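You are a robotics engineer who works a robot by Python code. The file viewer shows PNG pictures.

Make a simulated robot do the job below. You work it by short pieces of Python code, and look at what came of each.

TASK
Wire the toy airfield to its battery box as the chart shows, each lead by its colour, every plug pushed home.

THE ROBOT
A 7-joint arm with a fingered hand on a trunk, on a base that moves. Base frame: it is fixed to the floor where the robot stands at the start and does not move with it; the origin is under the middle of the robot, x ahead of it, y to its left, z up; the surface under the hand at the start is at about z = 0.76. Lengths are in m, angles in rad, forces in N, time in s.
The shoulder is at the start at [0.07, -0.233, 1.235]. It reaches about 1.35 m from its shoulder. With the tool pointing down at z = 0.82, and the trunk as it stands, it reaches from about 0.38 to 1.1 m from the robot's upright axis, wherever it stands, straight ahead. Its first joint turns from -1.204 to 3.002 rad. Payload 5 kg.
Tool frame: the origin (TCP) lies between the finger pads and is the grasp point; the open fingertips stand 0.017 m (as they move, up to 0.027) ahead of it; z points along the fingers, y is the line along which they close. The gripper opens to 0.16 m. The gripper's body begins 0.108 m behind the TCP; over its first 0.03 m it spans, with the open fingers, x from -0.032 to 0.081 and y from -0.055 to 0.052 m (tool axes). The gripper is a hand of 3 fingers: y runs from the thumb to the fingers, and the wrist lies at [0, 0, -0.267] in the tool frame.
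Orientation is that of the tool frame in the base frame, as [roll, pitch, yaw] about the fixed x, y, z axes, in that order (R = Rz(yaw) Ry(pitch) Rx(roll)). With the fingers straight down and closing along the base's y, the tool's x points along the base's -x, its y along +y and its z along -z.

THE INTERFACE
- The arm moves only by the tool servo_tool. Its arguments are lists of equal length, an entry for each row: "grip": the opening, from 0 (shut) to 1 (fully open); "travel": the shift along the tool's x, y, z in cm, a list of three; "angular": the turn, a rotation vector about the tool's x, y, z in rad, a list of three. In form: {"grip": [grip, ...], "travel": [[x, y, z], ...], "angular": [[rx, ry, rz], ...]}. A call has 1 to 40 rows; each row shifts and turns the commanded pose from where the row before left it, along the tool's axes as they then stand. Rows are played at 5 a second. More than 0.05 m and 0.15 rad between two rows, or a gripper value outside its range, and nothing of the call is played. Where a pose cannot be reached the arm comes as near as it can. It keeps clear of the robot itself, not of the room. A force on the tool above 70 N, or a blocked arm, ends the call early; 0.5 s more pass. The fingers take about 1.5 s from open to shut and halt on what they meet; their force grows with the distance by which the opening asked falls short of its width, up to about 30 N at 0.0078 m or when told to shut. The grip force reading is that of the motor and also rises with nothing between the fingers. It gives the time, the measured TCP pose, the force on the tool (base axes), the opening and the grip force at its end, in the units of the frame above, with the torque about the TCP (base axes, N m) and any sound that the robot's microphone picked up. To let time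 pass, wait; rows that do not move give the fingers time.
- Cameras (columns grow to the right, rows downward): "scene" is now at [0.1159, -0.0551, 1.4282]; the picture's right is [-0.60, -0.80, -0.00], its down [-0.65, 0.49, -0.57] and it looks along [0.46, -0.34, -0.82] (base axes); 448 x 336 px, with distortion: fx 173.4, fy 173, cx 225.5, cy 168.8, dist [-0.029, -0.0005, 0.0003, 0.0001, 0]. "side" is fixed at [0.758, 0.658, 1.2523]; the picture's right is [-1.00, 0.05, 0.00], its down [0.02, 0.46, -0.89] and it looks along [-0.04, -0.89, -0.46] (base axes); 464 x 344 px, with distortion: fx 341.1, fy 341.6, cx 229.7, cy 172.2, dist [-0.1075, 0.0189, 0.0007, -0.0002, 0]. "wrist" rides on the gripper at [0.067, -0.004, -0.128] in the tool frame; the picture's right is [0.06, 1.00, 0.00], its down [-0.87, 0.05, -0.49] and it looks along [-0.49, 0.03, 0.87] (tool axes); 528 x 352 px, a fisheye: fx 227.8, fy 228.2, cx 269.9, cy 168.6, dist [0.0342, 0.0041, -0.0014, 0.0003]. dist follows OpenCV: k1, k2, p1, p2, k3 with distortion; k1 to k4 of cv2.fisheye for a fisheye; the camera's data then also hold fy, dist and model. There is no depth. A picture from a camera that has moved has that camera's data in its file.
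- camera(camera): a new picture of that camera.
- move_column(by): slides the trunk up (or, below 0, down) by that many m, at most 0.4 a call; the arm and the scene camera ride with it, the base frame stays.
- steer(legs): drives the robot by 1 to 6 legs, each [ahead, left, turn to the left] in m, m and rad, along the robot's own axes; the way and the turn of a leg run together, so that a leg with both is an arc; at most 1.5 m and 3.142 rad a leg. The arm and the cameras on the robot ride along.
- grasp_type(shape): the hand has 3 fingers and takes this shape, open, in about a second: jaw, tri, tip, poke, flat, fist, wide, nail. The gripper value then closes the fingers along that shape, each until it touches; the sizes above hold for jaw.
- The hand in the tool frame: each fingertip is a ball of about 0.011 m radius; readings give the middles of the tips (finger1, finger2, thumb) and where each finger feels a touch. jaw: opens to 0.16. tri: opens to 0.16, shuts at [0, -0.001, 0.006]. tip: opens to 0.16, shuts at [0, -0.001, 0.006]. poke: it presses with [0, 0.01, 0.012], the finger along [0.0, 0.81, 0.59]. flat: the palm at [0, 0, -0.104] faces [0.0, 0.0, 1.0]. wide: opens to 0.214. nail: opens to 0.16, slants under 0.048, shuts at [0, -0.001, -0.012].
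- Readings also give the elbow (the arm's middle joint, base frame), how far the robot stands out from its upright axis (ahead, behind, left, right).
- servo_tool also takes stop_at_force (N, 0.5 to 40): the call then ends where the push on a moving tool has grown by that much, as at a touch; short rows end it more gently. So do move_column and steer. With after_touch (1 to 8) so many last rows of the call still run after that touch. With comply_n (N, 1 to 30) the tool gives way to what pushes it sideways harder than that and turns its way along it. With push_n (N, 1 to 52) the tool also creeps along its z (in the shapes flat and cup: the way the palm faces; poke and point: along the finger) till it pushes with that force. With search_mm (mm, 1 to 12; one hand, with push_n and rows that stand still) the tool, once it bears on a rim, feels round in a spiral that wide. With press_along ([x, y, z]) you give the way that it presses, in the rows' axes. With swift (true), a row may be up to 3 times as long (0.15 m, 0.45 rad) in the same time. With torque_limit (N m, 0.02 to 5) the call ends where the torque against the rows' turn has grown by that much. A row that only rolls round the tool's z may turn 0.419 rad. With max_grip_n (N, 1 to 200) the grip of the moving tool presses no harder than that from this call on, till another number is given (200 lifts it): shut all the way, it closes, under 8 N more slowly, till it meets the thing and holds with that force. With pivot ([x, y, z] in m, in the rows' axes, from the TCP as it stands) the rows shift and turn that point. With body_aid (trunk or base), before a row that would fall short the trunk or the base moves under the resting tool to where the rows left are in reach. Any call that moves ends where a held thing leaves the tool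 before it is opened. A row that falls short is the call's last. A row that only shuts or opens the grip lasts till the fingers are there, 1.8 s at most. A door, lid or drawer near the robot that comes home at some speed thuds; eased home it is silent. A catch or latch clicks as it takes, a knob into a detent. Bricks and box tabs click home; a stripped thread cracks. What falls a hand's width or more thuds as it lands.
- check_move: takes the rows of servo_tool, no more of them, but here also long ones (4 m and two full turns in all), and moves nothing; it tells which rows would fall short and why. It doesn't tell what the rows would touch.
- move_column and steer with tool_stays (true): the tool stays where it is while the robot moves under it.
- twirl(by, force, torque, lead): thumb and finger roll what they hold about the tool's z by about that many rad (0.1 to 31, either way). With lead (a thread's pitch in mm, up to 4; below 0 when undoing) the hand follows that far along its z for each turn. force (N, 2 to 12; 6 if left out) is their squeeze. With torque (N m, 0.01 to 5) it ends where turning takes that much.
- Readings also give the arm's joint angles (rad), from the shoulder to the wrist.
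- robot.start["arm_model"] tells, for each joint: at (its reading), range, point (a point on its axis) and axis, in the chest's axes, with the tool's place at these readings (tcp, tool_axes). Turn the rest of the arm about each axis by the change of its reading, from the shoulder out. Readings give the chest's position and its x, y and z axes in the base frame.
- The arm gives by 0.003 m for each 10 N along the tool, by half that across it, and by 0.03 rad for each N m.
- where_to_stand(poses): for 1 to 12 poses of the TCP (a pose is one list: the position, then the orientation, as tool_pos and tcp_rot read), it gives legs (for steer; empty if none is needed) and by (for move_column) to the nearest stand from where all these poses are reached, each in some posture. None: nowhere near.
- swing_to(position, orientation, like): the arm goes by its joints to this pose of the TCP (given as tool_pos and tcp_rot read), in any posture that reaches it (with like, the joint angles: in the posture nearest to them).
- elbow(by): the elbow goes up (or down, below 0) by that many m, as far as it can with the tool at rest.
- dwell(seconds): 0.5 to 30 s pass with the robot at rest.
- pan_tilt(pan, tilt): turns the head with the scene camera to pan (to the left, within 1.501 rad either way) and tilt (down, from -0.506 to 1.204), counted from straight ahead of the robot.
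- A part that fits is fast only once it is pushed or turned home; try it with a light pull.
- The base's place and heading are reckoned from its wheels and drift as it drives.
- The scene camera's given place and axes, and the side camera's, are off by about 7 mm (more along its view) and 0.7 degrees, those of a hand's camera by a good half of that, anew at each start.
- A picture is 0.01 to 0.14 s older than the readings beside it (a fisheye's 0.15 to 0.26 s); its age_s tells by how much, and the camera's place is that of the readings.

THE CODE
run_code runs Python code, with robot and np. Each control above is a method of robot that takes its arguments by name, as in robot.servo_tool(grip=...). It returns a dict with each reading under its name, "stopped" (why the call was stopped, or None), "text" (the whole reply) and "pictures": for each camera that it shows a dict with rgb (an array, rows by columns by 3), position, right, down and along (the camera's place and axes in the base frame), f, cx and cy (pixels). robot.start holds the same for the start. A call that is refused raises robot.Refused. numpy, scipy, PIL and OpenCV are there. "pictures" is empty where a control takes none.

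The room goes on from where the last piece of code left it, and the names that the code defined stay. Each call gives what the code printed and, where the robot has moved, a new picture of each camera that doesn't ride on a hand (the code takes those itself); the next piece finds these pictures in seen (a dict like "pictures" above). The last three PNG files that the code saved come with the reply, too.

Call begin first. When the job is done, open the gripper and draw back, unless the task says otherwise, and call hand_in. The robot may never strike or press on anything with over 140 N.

Request:
begin()

```text
The code runs in /workdir/runs/start0.
time_s: 0.0
tool_pos: [0.6341, -0.7235, 1.0449]
tcp_rot: [3.141, -0.001, 3.141]
wrist_force: [-0.3, 0.3, 0.9]
ft_torque: [0.02, -0.02, -0.02]
opening: 0.1597
gripper_force: 0.1
shape: jaw
fingertips: [[0.0144, 0.0907, 0.0071], [-0.0151, 0.0892, 0.0064], [0.0004, -0.0924, 0.0051]]
joint angles: [-0.339, 2.122, 0.126, 1.681, -1.244, 0.478, 0.323]
elbow: [0.2046, -0.7124, 1.4986]
trunk travel left (down, up): [-0.625, 0.315]
robot x, y, heading: [0.0007, -0.0017, -0.001]
stands out: [0.686, 0.28, 0.28, 0.829]
chest position: [0.0043, -0.0069, 1.2333]
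chest axes: [[1.0, 0.0, -0.003], [0.0, 1.0, 0.0061], [0.003, -0.0061, 1.0]]
head pan, tilt: [-0.644, 0.955]
at 0 s; pictures: scene, side
```

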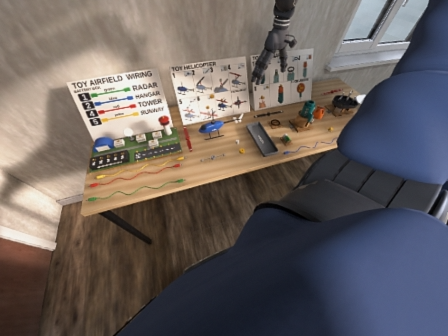

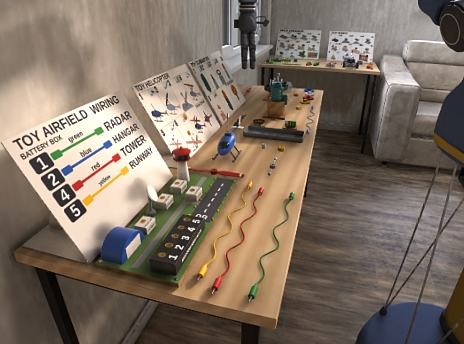

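```python
import numpy as np, cv2
from PIL import Image
print(robot.start.keys())
print(robot.start['text'])
print(robot.start['arm_model'])
for k,v in robot.start['pictures'].items():
    print(k,{a:b for a,b in v.items() if a!='rgb'})
def save(p,name,s=3,box=None):
    im=Image.fromarray(p['rgb'] if isinstance(p,dict) else p)
    if box: im=im.crop(box)
    im=im.resize((int(im.width*s),int(im.height*s)),Image.LANCZOS); im.save(name)
P=robot.start['pictures']
save(P['scene'],'a.png',4,(50,40,400,230))
save(P['side'],'b.png',3.2,(0,60,400,344))
w=robot.camera(camera='wrist')
print({a:b for a,b in w['pictures']['wrist'].items() if a!='rgb'})
save(w['pictures']['wrist'],'c.png',2)
```

```text
dict_keys(['stopped', 'text', 'time_s', 'tool_pos', 'tcp_rot', 'wrist_force', 'ft_torque', 'opening', 'gripper_force', 'shape', 'fingertips', 'joint angles', 'elbow', 'trunk travel left (down, up)', 'robot x, y, heading', 'stands out', 'chest position', 'chest axes', 'head pan, tilt', 'pictures', 'arm_model'])
time_s: 0.0
tool_pos: [0.6341, -0.7235, 1.0449]
tcp_rot: [3.141, -0.001, 3.141]
wrist_force: [-0.3, 0.3, 0.9]
ft_torque: [0.02, -0.02, -0.02]
opening: 0.1597
gripper_force: 0.1
shape: jaw
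fingertips: [[0.0144, 0.0907, 0.0071], [-0.0151, 0.0892, 0.0064], [0.0004, -0.0924, 0.0051]]
joint angles: [-0.339, 2.122, 0.126, 1.681, -1.244, 0.478, 0.323]
elbow: [0.2046, -0.7124, 1.4986]
trunk travel left (down, up): [-0.625, 0.315]
robot x, y, heading: [0.0007, -0.0017, -0.001]
stands out: [0.686, 0.28, 0.28, 0.829]
chest position: [0.0043, -0.0069, 1.2333]
chest axes: [[1.0, 0.0, -0.003], [0.0, 1.0, 0.0061], [0.003, -0.0061, 1.0]]
head pan, tilt: [-0.644, 0.955]
{'at': [-0.33912, 2.1218, 0.12479, 1.68128, -1.24512, 0.47822, 0.32236], 'range': [[-1.15192, 2.96706], [-0.40143, 2.56563], [-2.56563, 2.56563], [0.03491, 2.51327], [-1.46608, 1.46608], [-2.00713, 2.00713], [-3.00197, 3.00197]], 'point': [[0.0663, -0.1377, 0.0016], [0.0663, -0.2256, 0.0021], [0.0954, -0.3687, 0.0863], [0.1999, -0.7, 0.274], [0.612, -0.665, 0.1725], [0.6262, -0.7071, 0.0894], [0.6264, -0.7077, 0.0344]], 'axis': [[0.0, -1.0, 0.0061], [-0.944, 0.002, 0.3298], [0.1727, -0.849, 0.4994], [0.1613, 0.5246, 0.8359], [0.2787, -0.8368, 0.4713], [0.9486, 0.3165, 0.0011], [0.005, -0.0116, -0.9999]], 'slides': [False, False, False, False, False, False, False], 'tcp': [0.6275, -0.7102, -0.1773], 'tool_axes': [[-1.0, 0.0003, -0.005], [0.0004, 0.9999, -0.0116], [0.005, -0.0116, -0.9999]]}
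scene {'position': array([ 0.1159, -0.0551,  1.4282]), 'right': array([-0.6008, -0.7994, -0.0031]), 'down': array([-0.6539,  0.4936, -0.5734]), 'along': array([ 0.4599, -0.3424, -0.8193]), 'f': 173.4, 'cx': 225.5, 'cy': 168.8, 'fy': 173.0, 'dist': array([-0.029 , -0.0005,  0.0003,  0.0001,  0.    ]), 'model': 'radial', 'age_s': 0.04}
wrist {'position': array([ 0.567 , -0.7265,  1.1718]), 'right': array([-0.0634,  0.998 ,  0.0026]), 'down': array([0.8695, 0.0538, 0.491 ]), 'along': array([ 0.4899,  0.0334, -0.8711]), 'f': 227.8, 'cx': 269.9, 'cy': 168.6, 'fy': 228.2, 'dist': array([ 0.0342,  0.0041, -0.0014,  0.0003]), 'model': 'fisheye', 'age_s': 0.231}
side {'position': array([0.758 , 0.658 , 1.2523]), 'right': array([-0.9989,  0.0465,  0.    ]), 'down': array([ 0.0213,  0.4564, -0.8895]), 'along': array([-0.0414, -0.8886, -0.4569]), 'f': 341.1, 'cx': 229.7, 'cy': 172.2, 'fy': 341.6, 'dist': array([-0.1075,  0.0189,  0.0007, -0.0002,  0.    ]), 'model': 'radial', 'age_s': 0.071}
{'position': array([ 0.567 , -0.7265,  1.1718]), 'right': array([-0.0634,  0.998 ,  0.0026]), 'down': array([0.8695, 0.0538, 0.491 ]), 'along': array([ 0.4899,  0.0334, -0.8711]), 'f': 227.8, 'cx': 269.9, 'cy': 168.6, 'fy': 228.2, 'dist': array([ 0.0342,  0.0041, -0.0014,  0.0003]), 'model': 'fisheye', 'age_s': 0.231}
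at 0 s; pictures: a.png, b.png, c.png
```

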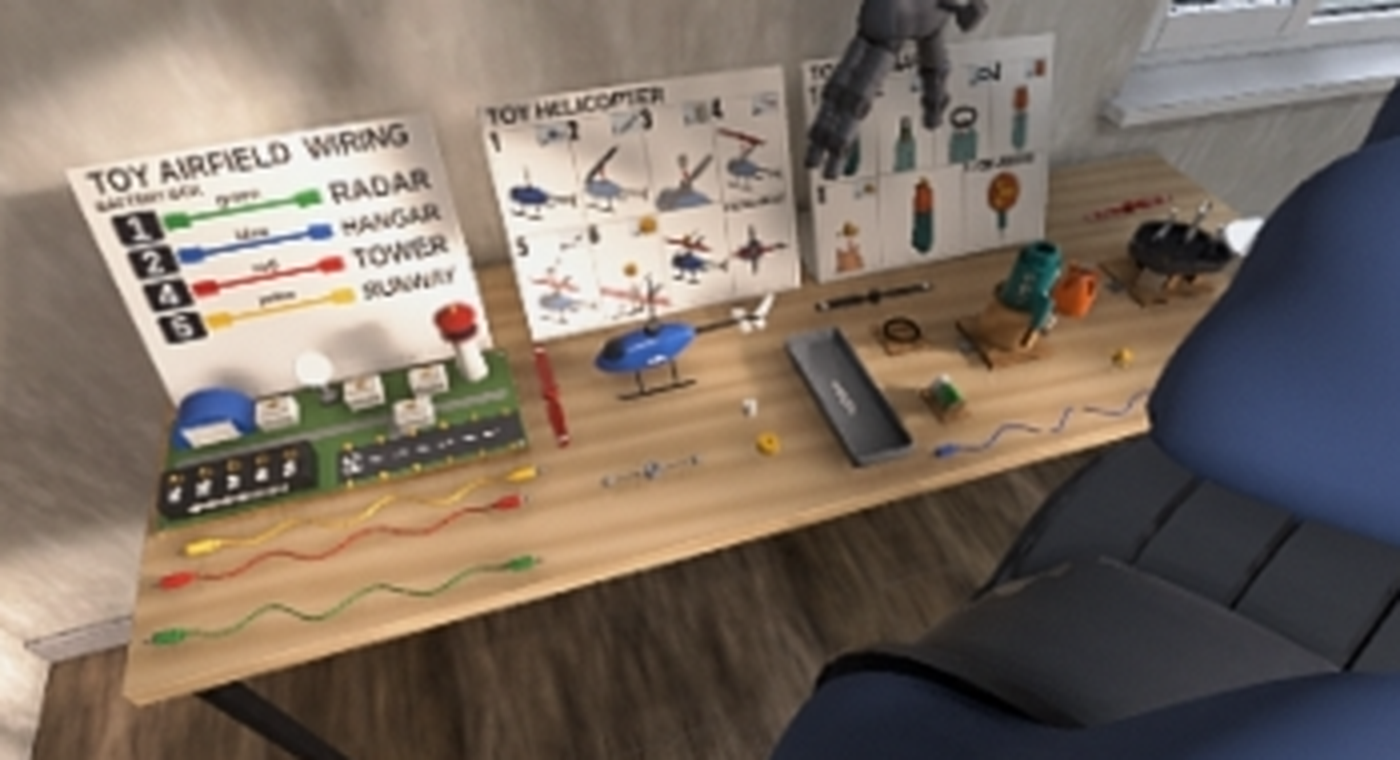

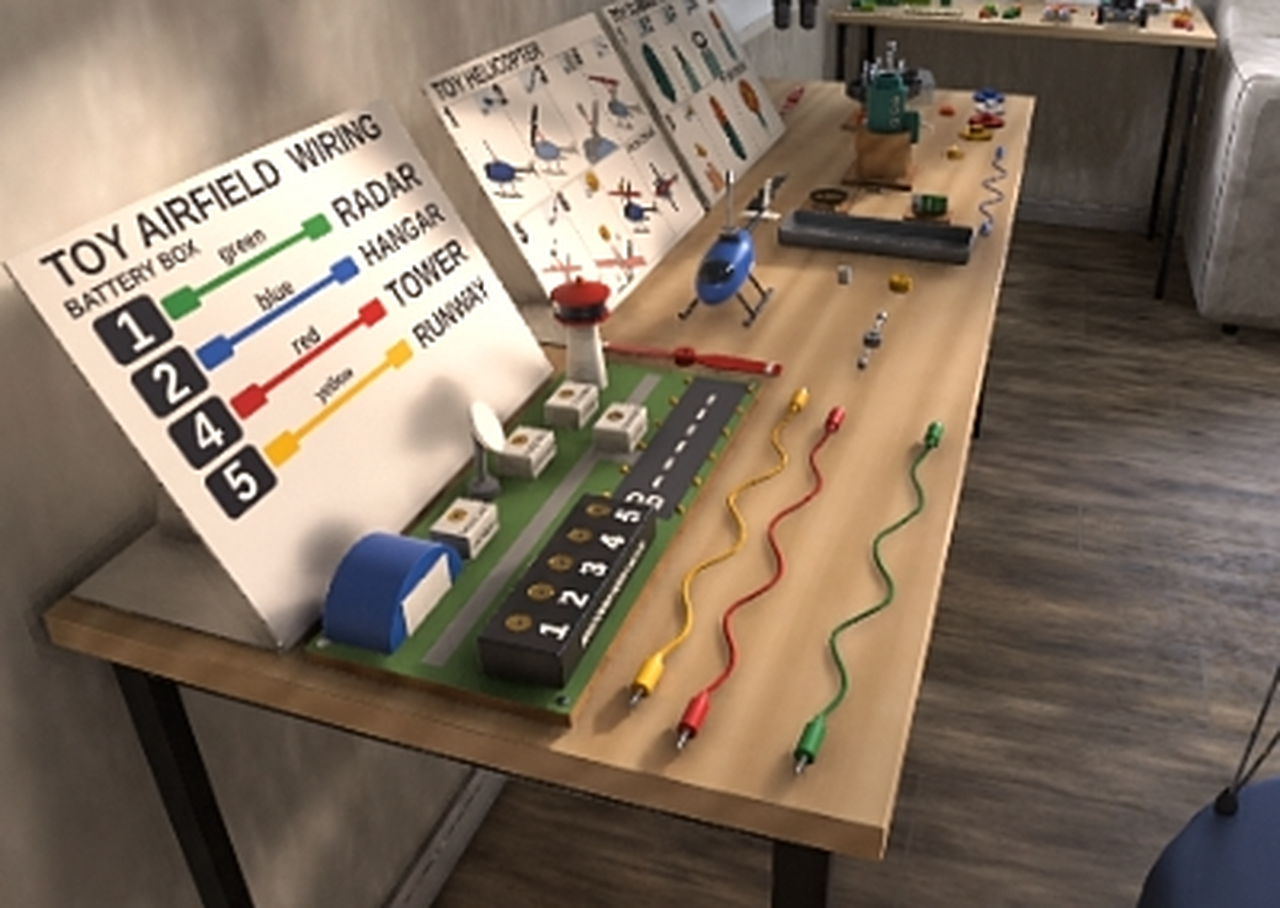

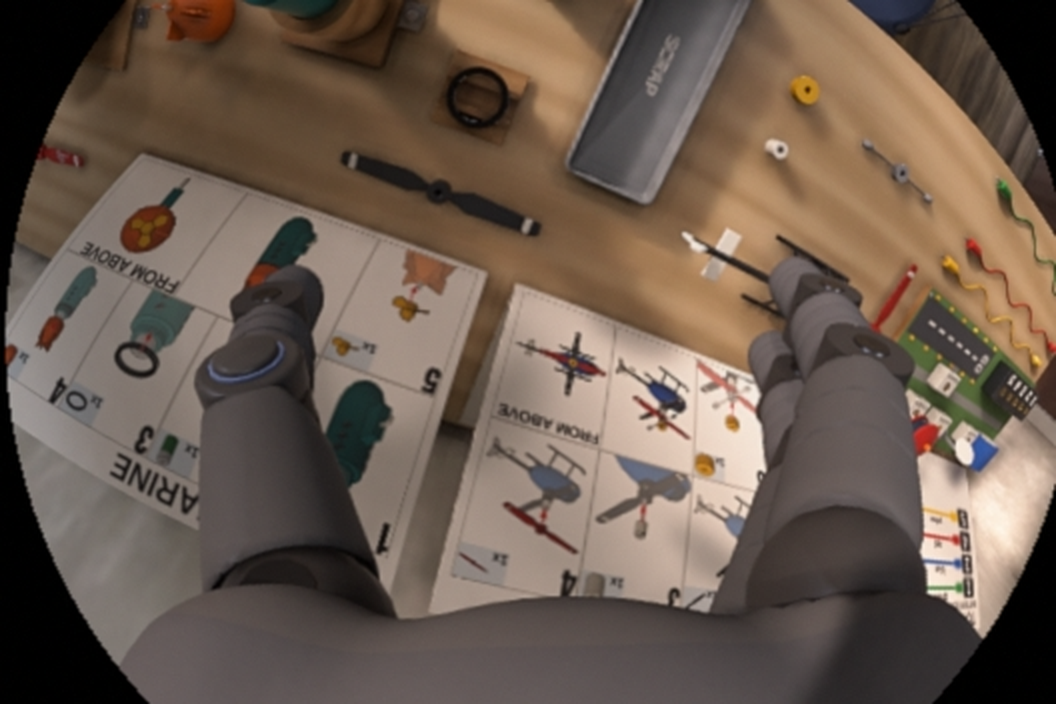

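```python
from scipy.spatial.transform import Rotation as Rot
np.set_printoptions(precision=4,suppress=True,linewidth=150)
def ray(p,uv):
    K=np.array([[p['f'],0,p['cx']],[0,p['fy'],p['cy']],[0,0,1]])
    pts=np.array(uv,float).reshape(-1,1,2)
    if p['model']=='fisheye': n=cv2.fisheye.undistortPoints(pts,K,np.array(p['dist'],float))
    else: n=cv2.undistortPoints(pts,K,np.array(p['dist'],float))
    n=n.reshape(-1,2)
    d=n[:,:1]*p['right']+n[:,1:]*p['down']+p['along']
    d/=np.linalg.norm(d,axis=1,keepdims=True)
    return d[0] if np.ndim(uv)==1 else d
def onz(p,uv,z):
    d=ray(p,uv); o=p['position']
    if d.ndim==1: return o+d*(z-o[2])/d[2]
    return o+d*((z-o[2])/d[:,2])[:,None]
def proj(p,X):
    X=np.array(X,float); one=X.ndim==1; X=X.reshape(-1,3)-p['position']
    c=np.stack([X@p['right'],X@p['down'],X@p['along']],1)
    if p['model']=='fisheye':
        r=np.hypot(c[:,0],c[:,1]); th=np.arctan2(r,c[:,2]); k=p['dist']
        td=th*(1+k[0]*th**2+k[1]*th**4+k[2]*th**6+k[3]*th**8)
        s=td/np.maximum(r,1e-9); x=c[:,0]*s; y=c[:,1]*s
    else:
        x=c[:,0]/c[:,2]; y=c[:,1]/c[:,2]; k1,k2,p1,p2,k3=p['dist']; r2=x*x+y*y
        f=1+k1*r2+k2*r2**2+k3*r2**3
        x,y=x*f+2*p1*x*y+p2*(r2+2*x*x), y*f+p1*(r2+2*y*y)+2*p2*x*y
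    uv=np.stack([p['f']*x+p['cx'],p['fy']*y+p['cy']],1)
    return uv[0] if one else uv
def tri(obs):
    A=np.zeros((3,3));b=np.zeros(3)
    for p,uv in obs:
        d=ray(p,uv); M=np.eye(3)-np.outer(d,d); A+=M; b+=M@p['position']
    X=np.linalg.solve(A,b)
    return X,[np.round(proj(p,X)-np.array(uv),1) for p,uv in obs]
sc=P['scene'];sd=P['side']
def A(u,v): return (50+u/4-.5,40+v/4-.5)
def B(u,v): return (u/3.2-.5,60+v/3.2-.5)
for n,a,b in [('greenL',(168,637),(810,742)),('greenR',(521,564),(933,435)),('redL',(176,580),(692,713)),('redR',(510,502),(835,419)),('yelL',(201,547),(648,675)),('yelR',(523,474),(799,401)),('corner',(124,695),(886,828)),('s1',(176,479),(518,623)),('s5',(289,455),(598,510)),('hangar',(277,405),(458,517)),('radar',(362,385),(519,442)),('tower',(427,371),(565,393)),('runway',(412,405),(616,416)),('blueL',(944,451),(986,229)),('towertop',(455,315),(580,290))]:
    print(n,tri([(sc,A(*a)),(sd,B(*b))]))
print(onz(sd,B(1035,97),.76),onz(sd,B(998,152),.765),onz(sd,B(48,608),.76))
```

```text
greenL (array([0.6956, 0.2109, 0.7768]), [array([-0. ,  0.2]), array([-0.3, -0.3])])
greenR (array([ 0.5542, -0.1293,  0.7729]), [array([-0. ,  0.2]), array([-0.2, -0.2])])
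redL (array([0.7625, 0.1864, 0.7779]), [array([-0. ,  0.1]), array([-0.1, -0.1])])
redR (array([ 0.6354, -0.1589,  0.7746]), [array([0. , 0.4]), array([-0.4, -0.5])])
yelL (array([0.7897, 0.1525, 0.7778]), [array([-0. ,  0.2]), array([-0.4, -0.4])])
yelR (array([ 0.6635, -0.1914,  0.7749]), [array([0. , 0.3]), array([-0.3, -0.4])])
corner (array([0.6609, 0.2669, 0.7696]), [array([-0.1,  0.4]), array([-0.7, -0.6])])
s1 (array([0.868 , 0.141 , 0.8128]), [array([0. , 0.4]), array([-0.7, -0.8])])
s5 (array([0.8264, 0.0229, 0.8113]), [array([0. , 0.2]), array([-0.3, -0.3])])
hangar (array([0.9291, 0.0105, 0.8008]), [array([0.1, 0.5]), array([-0.7, -0.9])])
radar (array([ 0.8977, -0.0898,  0.801 ]), [array([0.1, 0.4]), array([-0.4, -0.6])])
tower (array([ 0.8683, -0.1675,  0.8023]), [array([0.1, 0.4]), array([-0.5, -0.7])])
runway (array([ 0.8226, -0.127 ,  0.8018]), [array([0.1, 0.5]), array([-0.5, -0.7])])
blueL (array([ 0.3829, -0.624 ,  0.7742]), [array([-0. ,  0.3]), array([-0.2, -0.3])])
towertop (array([ 0.8552, -0.2238,  0.8735]), [array([0.1, 0.4]), array([-0.4, -0.6])])
[ 0.0912 -1.3756  0.76  ] [ 0.2673 -0.9912  0.765 ] [1.219  0.0603 0.76  ]
at 0 s; pictures: none, as the robot has not moved
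```

```python
S=dict(robot.start); G=[1.0]
def upd(r):
    for k,v in r.items():
        if k!='pictures': S[k]=v
    return r
def pose(): return np.array(S['tool_pos'],float), Rot.from_euler('xyz',S['tcp_rot']).as_matrix()
def rows(p0,R0,p1,R1,step=0.03,astep=0.1,n=None):
    rv=Rot.from_matrix(R0.T@R1).as_rotvec(); d=np.array(p1)-p0
    if n is None: n=max(1,int(np.ceil(max(np.linalg.norm(d)/step,np.linalg.norm(rv)/astep))))
    T=[];Aa=[];R=R0.copy()
    for i in range(n):
        T.append((R.T@d/n*100).tolist());Aa.append((rv/n).tolist());R=R@Rot.from_rotvec(rv/n).as_matrix()
    return T,Aa
def brief(r=None):
    print('t',S['time_s'],'pos',np.array(S['tool_pos']),'rot',np.array(S['tcp_rot']),'F',S['wrist_force'],'T',S['ft_torque'],'op',S['opening'],'gf',S['gripper_force'],'stop',S['stopped'])
def go(p1,R1=None,g=None,step=0.03,astep=0.1,quiet=False,**kw):
    p0,R0=pose()
    if R1 is None: R1=R0
    if g is not None: G[0]=g
    T,Aa=rows(p0,R0,np.array(p1,float),R1,step,astep)
    for i in range(0,len(T),40):
        r=upd(robot.servo_tool(grip=[G[0]]*len(T[i:i+40]),travel=T[i:i+40],angular=Aa[i:i+40],**kw))
        if r['stopped']: break
    if not quiet or r['stopped']: brief()
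    return r
def chk(way,p0=None,R0=None):
    p0,R0=pose(); T=[];Aa=[]
    for p1,R1 in way:
        t,a=rows(p0,R0,np.array(p1,float),R1,0.15,0.3);T+=t;Aa+=a;p0,R0=np.array(p1,float),R1
    r=robot.check_move(grip=[G[0]]*len(T),travel=T,angular=Aa); print(len(T),r['text']); return r
def Rz(a): return Rot.from_euler('z',a).as_matrix()
def Ry(a): return Rot.from_euler('y',a).as_matrix()
def Rx(a): return Rot.from_euler('x',a).as_matrix()
RD=np.diag([-1.,1,-1])
def wcam():
    r=robot.camera(camera='wrist'); p=r['pictures']['wrist']; p['tool']=pose(); return p
d2r=np.pi/180
TH=-20*d2r
chk([((0.60,-0.4,1.08),Rz(TH)@RD),((0.66,0.0,1.05),Rz(TH)@RD)])
print(robot.camera(camera='wrist').keys())
```

```text
6 would fall short: row 6 (row 6: joint 2, 5 at its end (1 is at the shoulder); short by 0.102 m and 0.0 rad; another posture of the arm reaches the last pose; with body_aid the robot looks for a place from which the rows are in reach)
fingertips at the last pose, as now bent (base frame): [[0.675, 0.091, 1.043], [0.703, 0.081, 1.043], [0.627, -0.085, 1.045]]
dict_keys(['stopped', 'text', 'taken', 'pictures'])
at 0 s; pictures: scene, side
```

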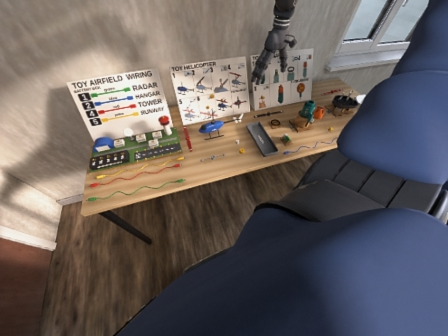

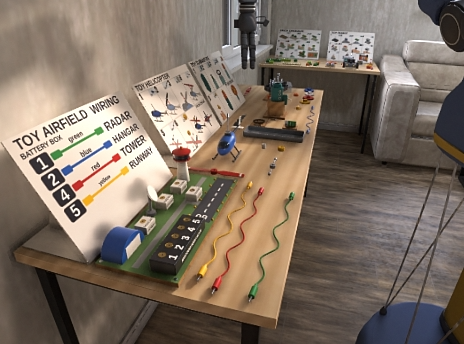

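```python
AM=robot.start['arm_model']
q0=np.array(AM['at']);LIM=np.array(AM['range']);PT=np.array(AM['point']);AX=np.array(AM['axis']);AX/=np.linalg.norm(AX,axis=1,keepdims=True)
TC=np.array(AM['tcp']);TA=np.array(AM['tool_axes']).T
def chest(): return np.array(S['chest position']),np.array(S['chest axes']).T
def fk(q,ch=None,full=False):
    cp,cR=ch if ch is not None else chest()
    R=cR.copy();t=cp.copy();pts=[];axs=[]
    for i in range(7):
        pts.append(R@PT[i]+t);axs.append(R@AX[i])
        Ri=Rot.from_rotvec(AX[i]*(q[i]-q0[i])).as_matrix()
        t=t+R@(PT[i]-Ri@PT[i]);R=R@Ri
    if full: return R@TC+t,R@TA,np.array(pts),np.array(axs)
    return R@TC+t,R@TA
print(fk(np.array(S['joint angles'])),pose())
ims=[]
for shp in ['tri','tip','nail']:
    r=upd(robot.grasp_type(shape=shp)); print(shp,r['fingertips'])
    for g in [0.25,0.08]:
        r=upd(robot.servo_tool(grip=[g],travel=[[0,0,0]],angular=[[0,0,0]])); print(g,r['opening'],r['fingertips'])
        upd(robot.dwell(seconds=0.5))
        ims.append(wcam()['rgb'])
G[0]=0.08
print(r['text'])
Image.fromarray(np.vstack([np.hstack(ims[0::2]),np.hstack(ims[1::2])])).save('a.png')
```

```text
(array([ 0.6322, -0.7157,  1.0505]), array([[-1.    ,  0.0001,  0.0043],
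       [ 0.    ,  1.    , -0.0054],
       [-0.0043, -0.0054, -1.    ]])) (array([ 0.6341, -0.7235,  1.0449]), array([[-1.    ,  0.0006, -0.001 ],
       [ 0.0006,  1.    ,  0.0006],
       [ 0.001 ,  0.0006, -1.    ]]))
tri [[0.0144, 0.0907, 0.0071], [-0.0151, 0.0892, 0.0064], [0.0004, -0.0924, 0.0051]]
0.25 0.0401 [[0.0149, 0.0296, 0.0054], [-0.0145, 0.0298, 0.0056], [0.0002, -0.0318, 0.004]]
0.08 0.012 [[0.0146, 0.0126, 0.0052], [-0.0149, 0.0127, 0.0047], [-0.0001, -0.0142, 0.0029]]
tip [[0.0153, 0.087, 0.0069], [-0.015, 0.0877, 0.0056], [-0.0002, -0.0876, 0.0073]]
0.25 0.039 [[0.0143, 0.03, 0.0069], [-0.015, 0.0298, 0.0062], [0.0004, -0.0318, 0.0052]]
0.08 0.012 [[0.015, 0.0149, 0.0058], [-0.0153, 0.0145, 0.0061], [0.0004, -0.0152, 0.0045]]
nail [[0.0152, 0.0883, 0.0074], [-0.0149, 0.0881, 0.0069], [0.0002, -0.0885, 0.0062]]
0.25 0.0379 [[0.0155, 0.0278, -0.0129], [-0.0155, 0.0283, -0.0128], [0.0002, -0.0322, -0.013]]
0.08 0.0132 [[0.0151, 0.0172, -0.0118], [-0.0151, 0.017, -0.0124], [-0.0008, -0.0178, -0.0137]]
time_s: 17.9
tool_pos: [0.6327, -0.7229, 1.0454]
tcp_rot: [3.139, -0.001, 3.141]
wrist_force: [-0.7, 0.0, 0.5]
mean force: [0.03, 0.03, -0.2]
ft_torque: [0.0, -0.02, -0.02]
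opening: 0.0132
gripper_force: 0.0
shape: nail
fingertips: [[0.0151, 0.0172, -0.0118], [-0.0151, 0.017, -0.0124], [-0.0008, -0.0178, -0.0137]]
joint angles: [-0.335, 2.122, 0.124, 1.682, -1.248, 0.48, 0.323]
elbow: [0.2022, -0.7095, 1.5053]
joints allow a turn about the tool's z of: [2.618, -3.665]
trunk travel left (down, up): [-0.625, 0.315]
robot x, y, heading: [0.0007, -0.0017, -0.001]
stands out: [0.685, 0.28, 0.28, 0.808]
chest position: [0.0043, -0.0069, 1.2332]
chest axes: [[1.0, 0.0, -0.003], [0.0, 1.0, 0.0061], [0.003, -0.0061, 1.0]]
head pan, tilt: [-0.644, 0.955]
at 18 s; pictures: scene, side, a.png
```

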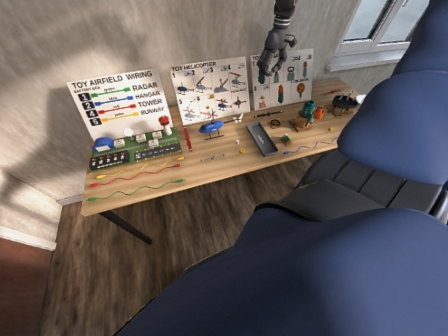

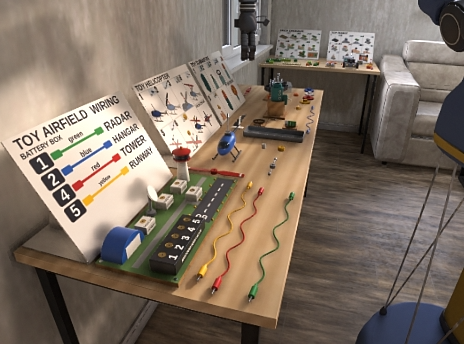

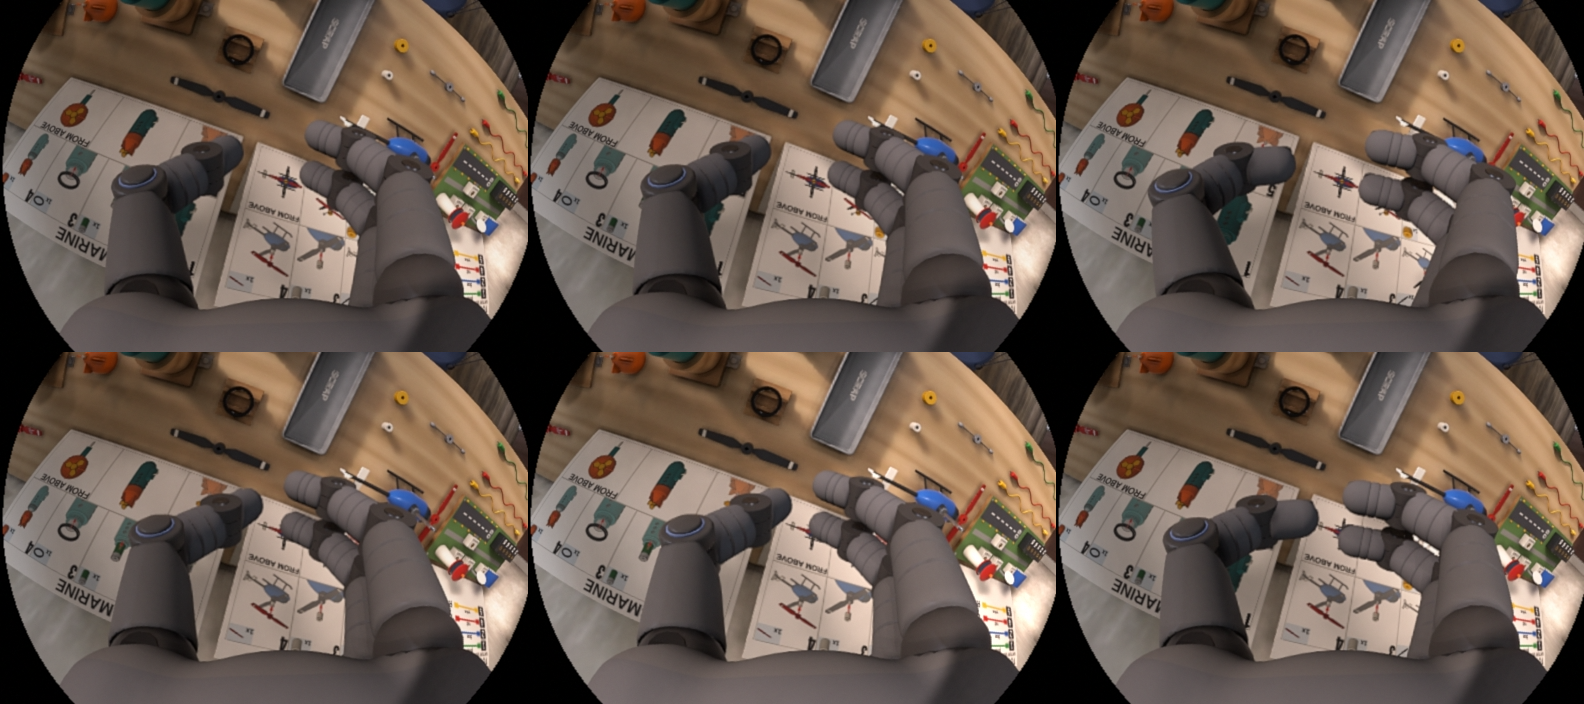

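```python
upd(robot.grasp_type(shape='jaw'));G[0]=1.0
upd(robot.move_column(by=0.2));brief();print(S['joint angles'],S['chest position'])
chk([((0.55,-0.4,1.08),Rz(TH)@RD),((0.66,0.0,0.98),Rz(TH)@RD),((0.76,0.12,0.93),Rz(TH)@RD)])
```

```text
t 22.3 pos [ 0.6331 -0.7235  1.245 ] rot [ 3.139 -0.001  3.141] F [-0.4, 0.0, 0.2] T [-0.02, 0.02, 0.0] op 0.1589 gf 0.1 stop None
[-0.333, 2.122, 0.126, 1.684, -1.251, 0.482, 0.323] [0.0047, -0.0099, 1.4325]
8 would fall short: row 5, 6, 7, 8 (row 5: joint 1, 2 at its end (1 is at the shoulder); short by 0.036 m and 0.0 rad; another posture of the arm reaches the last pose; with body_aid the robot looks for a place from which the rows are in reach)
fingertips at the last pose, as now bent (base frame): [[0.777, 0.21, 0.922], [0.805, 0.2, 0.922], [0.729, 0.034, 0.924]]
at 22 s; pictures: scene, side
```

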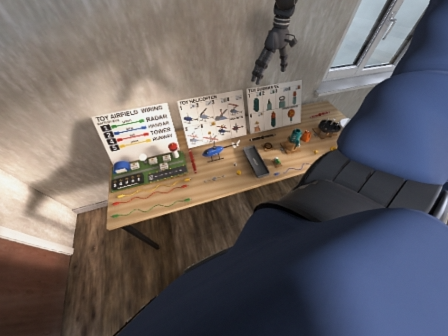

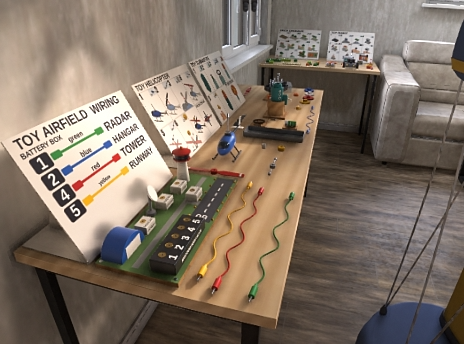

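```python
MID=LIM.mean(1);HALF=(LIM[:,1]-LIM[:,0])/2
def ik(p,R,q,ch=None,it=80,center=0.15):
    q=np.array(q,float);p=np.array(p,float)
    for k in range(it):
        t,Rr,pts,axs=fk(q,ch,True)
        e=np.r_[p-t,0.3*Rot.from_matrix(R@Rr.T).as_rotvec()]
        J=np.vstack([np.cross(axs,t-pts).T,0.3*axs.T])
        Jp=J.T@np.linalg.inv(J@J.T+1e-4*np.eye(6))
        x=(q-MID)/HALF
        g=-(x**5)/HALF*center*3 if k<it-10 else np.zeros(7)
        dq=Jp@e+(np.eye(7)-np.linalg.pinv(J)@J)@g
        dq*=min(1,0.3/max(1e-9,np.abs(dq).max()))
        q=np.clip(q+dq,LIM[:,0],LIM[:,1])
    t,Rr,pts,axs=fk(q,ch,True)
    err=np.linalg.norm(np.r_[p-t,0.3*Rot.from_matrix(R@Rr.T).as_rotvec()])
    return q,err,np.minimum(q-LIM[:,0],LIM[:,1]-q).min(),pts
rng=np.random.default_rng(0)
def iks(p,R,ch=None,n=16,show=True):
    out=[]
    for i in range(n):
        q,e,m,pts=ik(p,R,MID+HALF*rng.uniform(-.8,.8,7),ch)
        if e<2e-3 and not any(np.abs(q-o[0]).max()<0.3 for o in out): out.append((q,m,pts[3]))
    out.sort(key=lambda o:-o[1])
    if show:
        for o in out: print(np.round(o[0],2),round(o[1],2),np.round(o[2],2))
    return out
import time;t=time.time()
for p in [(0.66,0,0.98),(0.76,0.12,0.93)]:
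    print(p);iks(p,Rz(TH)@RD)
print(time.time()-t)
```

```text
(0.66, 0, 0.98)
[ 1.79  0.31 -2.07  1.92 -1.1   0.05  1.92] 0.37 [ 0.61 -0.38  1.53]
(0.76, 0.12, 0.93)
[ 1.67  0.08 -2.04  1.5  -1.11  0.13  1.78] 0.35 [ 0.63 -0.25  1.47]
1.3180944919586182
at 22 s; pictures: none, as the robot has not moved
```

```python
o=iks((0.62,-0.05,1.15),Rz(TH)@RD)
def swing(p,R,like=None):
    kw={} if like is None else {'like':[float(x) for x in like]}
    r=upd(robot.swing_to(position=[float(x) for x in p],orientation=Rot.from_matrix(R).as_euler('xyz').tolist(),**kw));brief();print(S['joint angles'],S['elbow']);return r
try:
    swing((0.62,-0.05,1.15),Rz(TH)@RD,o[0][0])
except robot.Refused as e: print('refused',e)
upd(robot.pan_tilt(pan=0.0,tilt=0.8))
W=[wcam()];save(W[-1],'a.png',2)
```

```text
[ 2.09  0.42 -2.06  2.12 -1.11  0.27  1.99] 0.36 [ 0.53 -0.44  1.68]
t 33.6 pos [ 0.6211 -0.0489  1.1505] rot [-3.14  -0.004  2.795] F [0.0, 0.9, 0.2] T [0.03, 0.01, 0.0] op 0.1589 gf 0.1 stop None
[2.098, 0.422, -2.061, 2.129, -1.105, 0.274, 2.0] [0.5352, -0.4354, 1.6837]
at 35 s; pictures: scene, side, a.png
```

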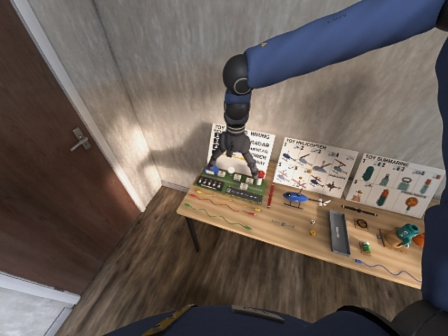

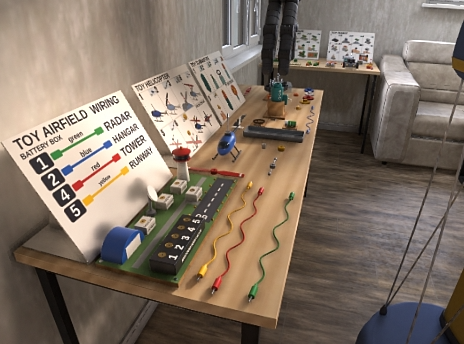

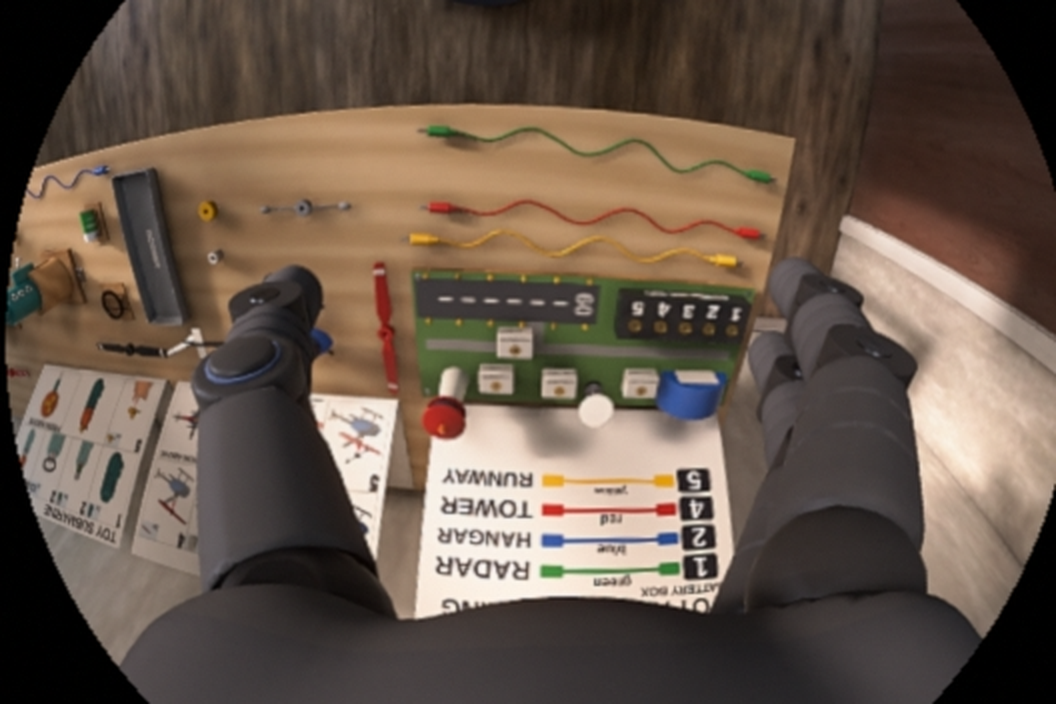

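```python
RT=Rz(TH)
def Tb(n,u,z): return RT@np.array([n,u,z])
def bT(p): return (RT.T@np.array(p).T).T
def still(t=0.5): return upd(robot.dwell(seconds=t))
def look(p,R,name=None,s=2.5,box=None):
    go(p,R);still();w=wcam();W.append(w)
    if name: save(w,name,s,box)
    return w
look(Tb(0.76,0.36,0.89),RT@RD,'a.png')
look(Tb(0.80,0.29,0.90),RT@RD,'b.png')
go(Tb(0.76,0.25,0.93))
look(Tb(0.78,0.17,0.92),RT@RD,'c.png')
print(S['joint angles'])
```

```text
t 38.6 pos [0.8403 0.0775 0.8901] rot [3.139 0.    2.794] F [-0.2, -0.7, 0.2] T [0.01, -0.03, 0.01] op 0.1589 gf 0.0 stop None
t 40.1 pos [ 0.8506 -0.0002  0.8992] rot [3.141 0.003 2.785] F [-0.3, -0.2, 0.3] T [0.02, 0.01, 0.0] op 0.1589 gf 0.1 stop None
t 41.7 pos [ 0.7983 -0.0248  0.9289] rot [-3.141  0.003  2.785] F [-0.3, -0.1, -0.3] T [0.03, -0.03, 0.01] op 0.1589 gf 0.0 stop None
t 42.6 pos [ 0.7903 -0.1075  0.9199] rot [3.14  0.004 2.795] F [-0.1, -0.6, 0.3] T [0.02, -0.03, -0.03] op 0.1589 gf 0.0 stop None
[1.756, 0.382, -2.21, 1.653, -0.995, 0.119, 1.599]
at 43 s; pictures: scene, side, a.png, b.png, c.png
```

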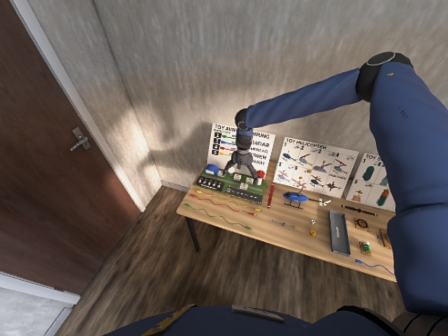

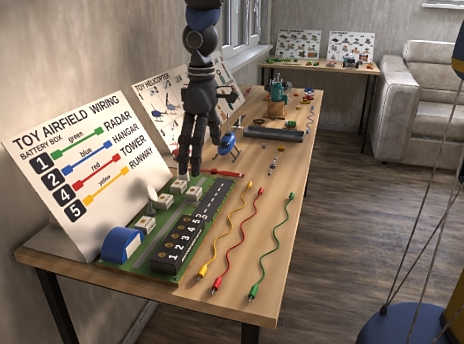

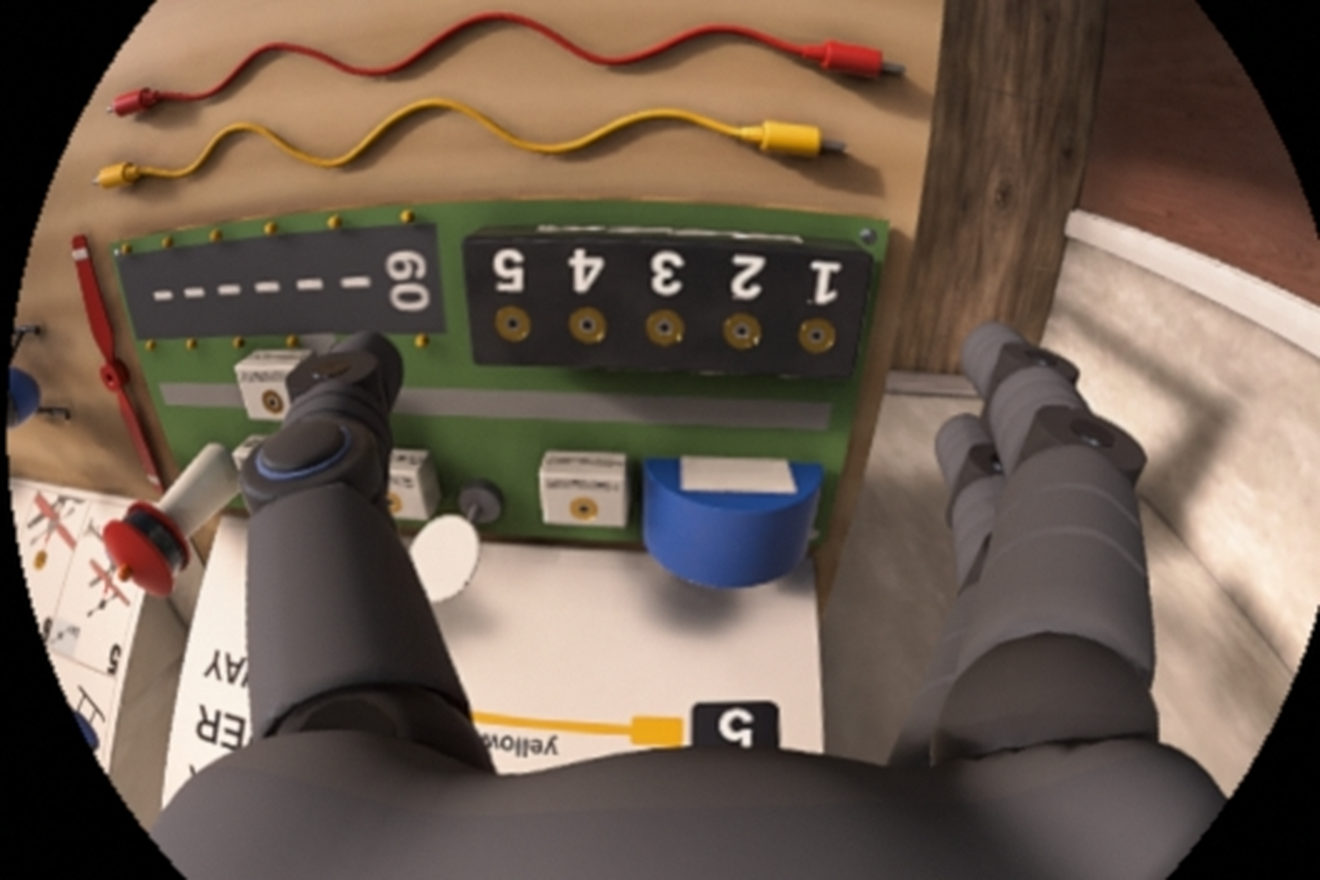

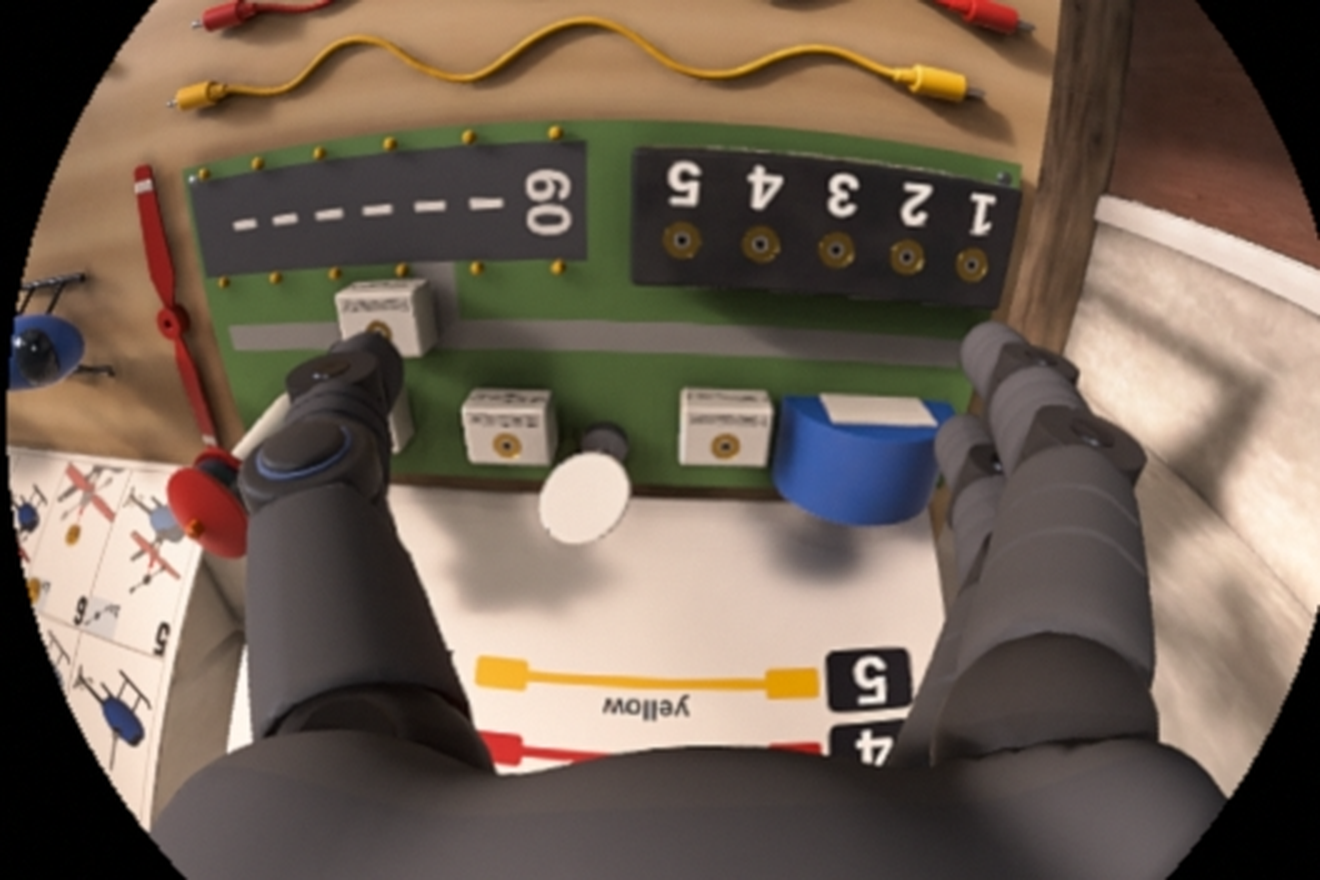

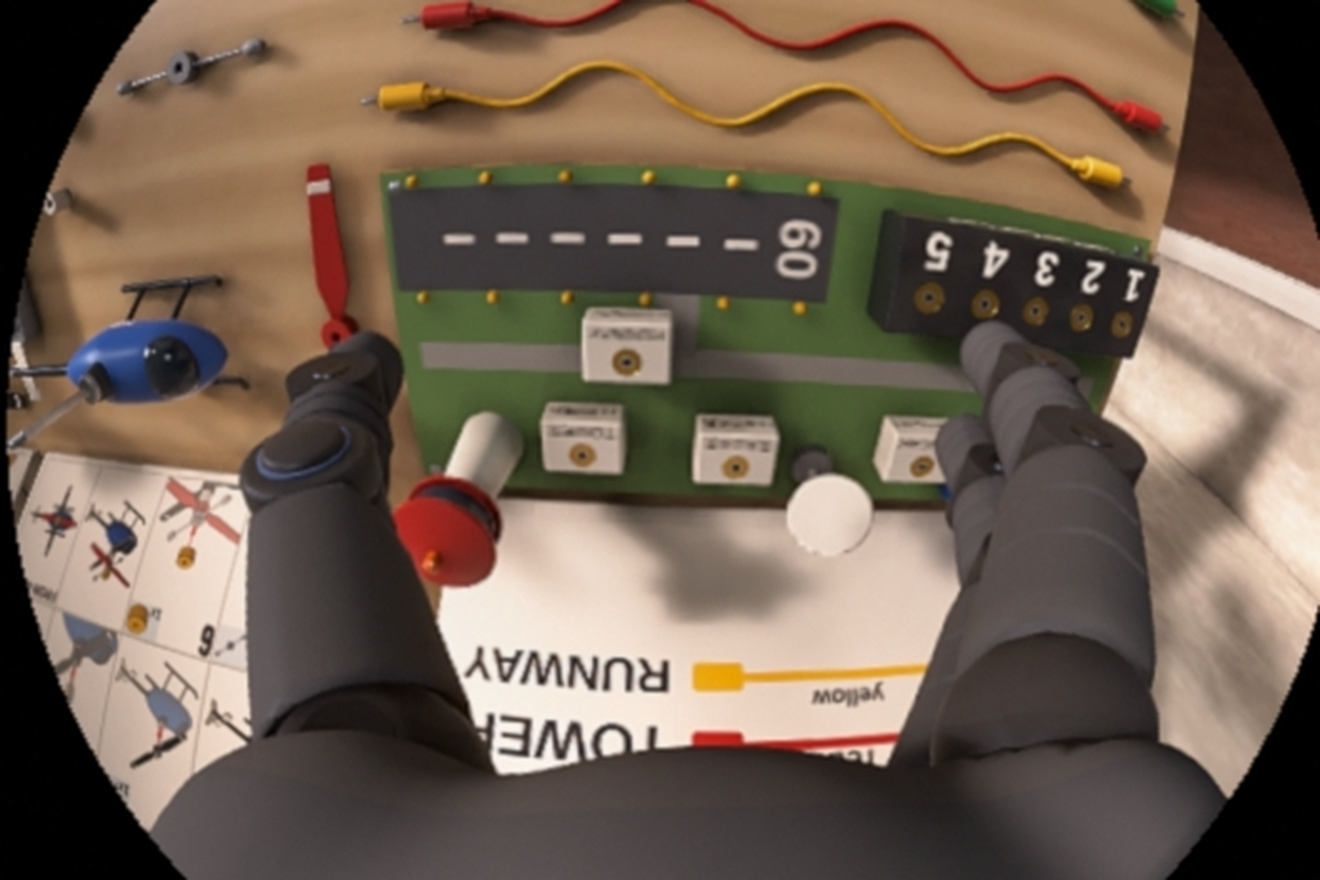

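```python
go(Tb(0.74,0.28,0.95),RT@RD,quiet=True)
V=[(Tb(0.76,0.30,0.94),RT@Rz(-50*d2r)@RD),(Tb(0.78,0.30,0.94),RT@Rz(-90*d2r)@RD),(Tb(0.76,0.26,0.94),RT@Rz(45*d2r)@RD),(Tb(0.77,0.24,0.94),RT@Rz(80*d2r)@RD),(Tb(0.78,0.26,0.88),RT@Ry(-35*d2r)@RD)]
chk(V)
```

```text
23 every row is in reach
fingertips at the last pose, as now bent (base frame): [[0.842, 0.066, 0.868], [0.866, 0.058, 0.885], [0.792, -0.11, 0.877]]
at 45 s; pictures: scene, side
```

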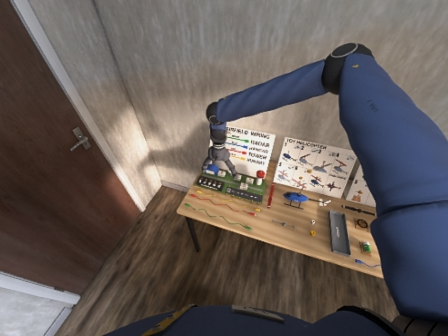

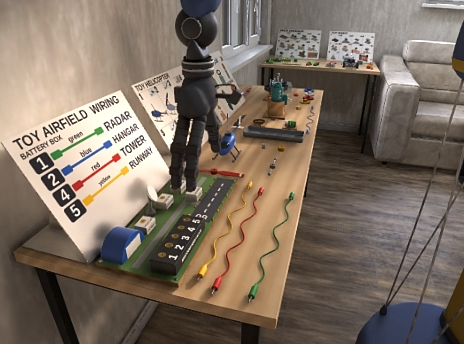

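```python
ims=[]
for p,R in V:
    ims.append(look(p,R)['rgb'])
Image.fromarray(np.vstack([np.hstack(ims[0:2]),np.hstack(ims[2:4])])).resize((1584,1056),Image.LANCZOS).save('a.png')
save(W[-1],'b.png',2.5)
print(S['joint angles'])
```

```text
t 46.8 pos [0.8153 0.0206 0.9427] rot [-3.136 -0.003  1.92 ] F [-0.5, -0.5, 0.5] T [0.01, -0.01, -0.04] op 0.1589 gf 0.0 stop None
t 49.5 pos [0.8372 0.0174 0.9397] rot [ 3.14  -0.003  1.223] F [-0.7, 0.7, 1.4] T [-0.03, 0.01, -0.05] op 0.1589 gf 0.1 stop None
t 55.1 pos [ 0.8004 -0.0142  0.9408] rot [ 3.14   0.008 -2.704] F [0.1, -0.1, 0.1] T [0.01, 0.03, -0.02] op 0.1589 gf 0.0 stop None
t 57.4 pos [ 0.8081 -0.0382  0.9381] rot [ 3.137  0.001 -2.088] F [0.1, 1.1, -0.8] T [-0.03, -0.01, 0.03] op 0.1589 gf 0.1 stop None
t 61.7 pos [ 0.8206 -0.0223  0.8816] rot [3.139 0.617 2.793] F [0.2, -0.4, 0.0] T [0.0, -0.02, -0.01] op 0.1589 gf 0.0 stop None
[1.585, 0.199, -2.105, 1.719, -1.248, -0.656, 1.925]
at 62 s; pictures: scene, side, a.png, b.png
```

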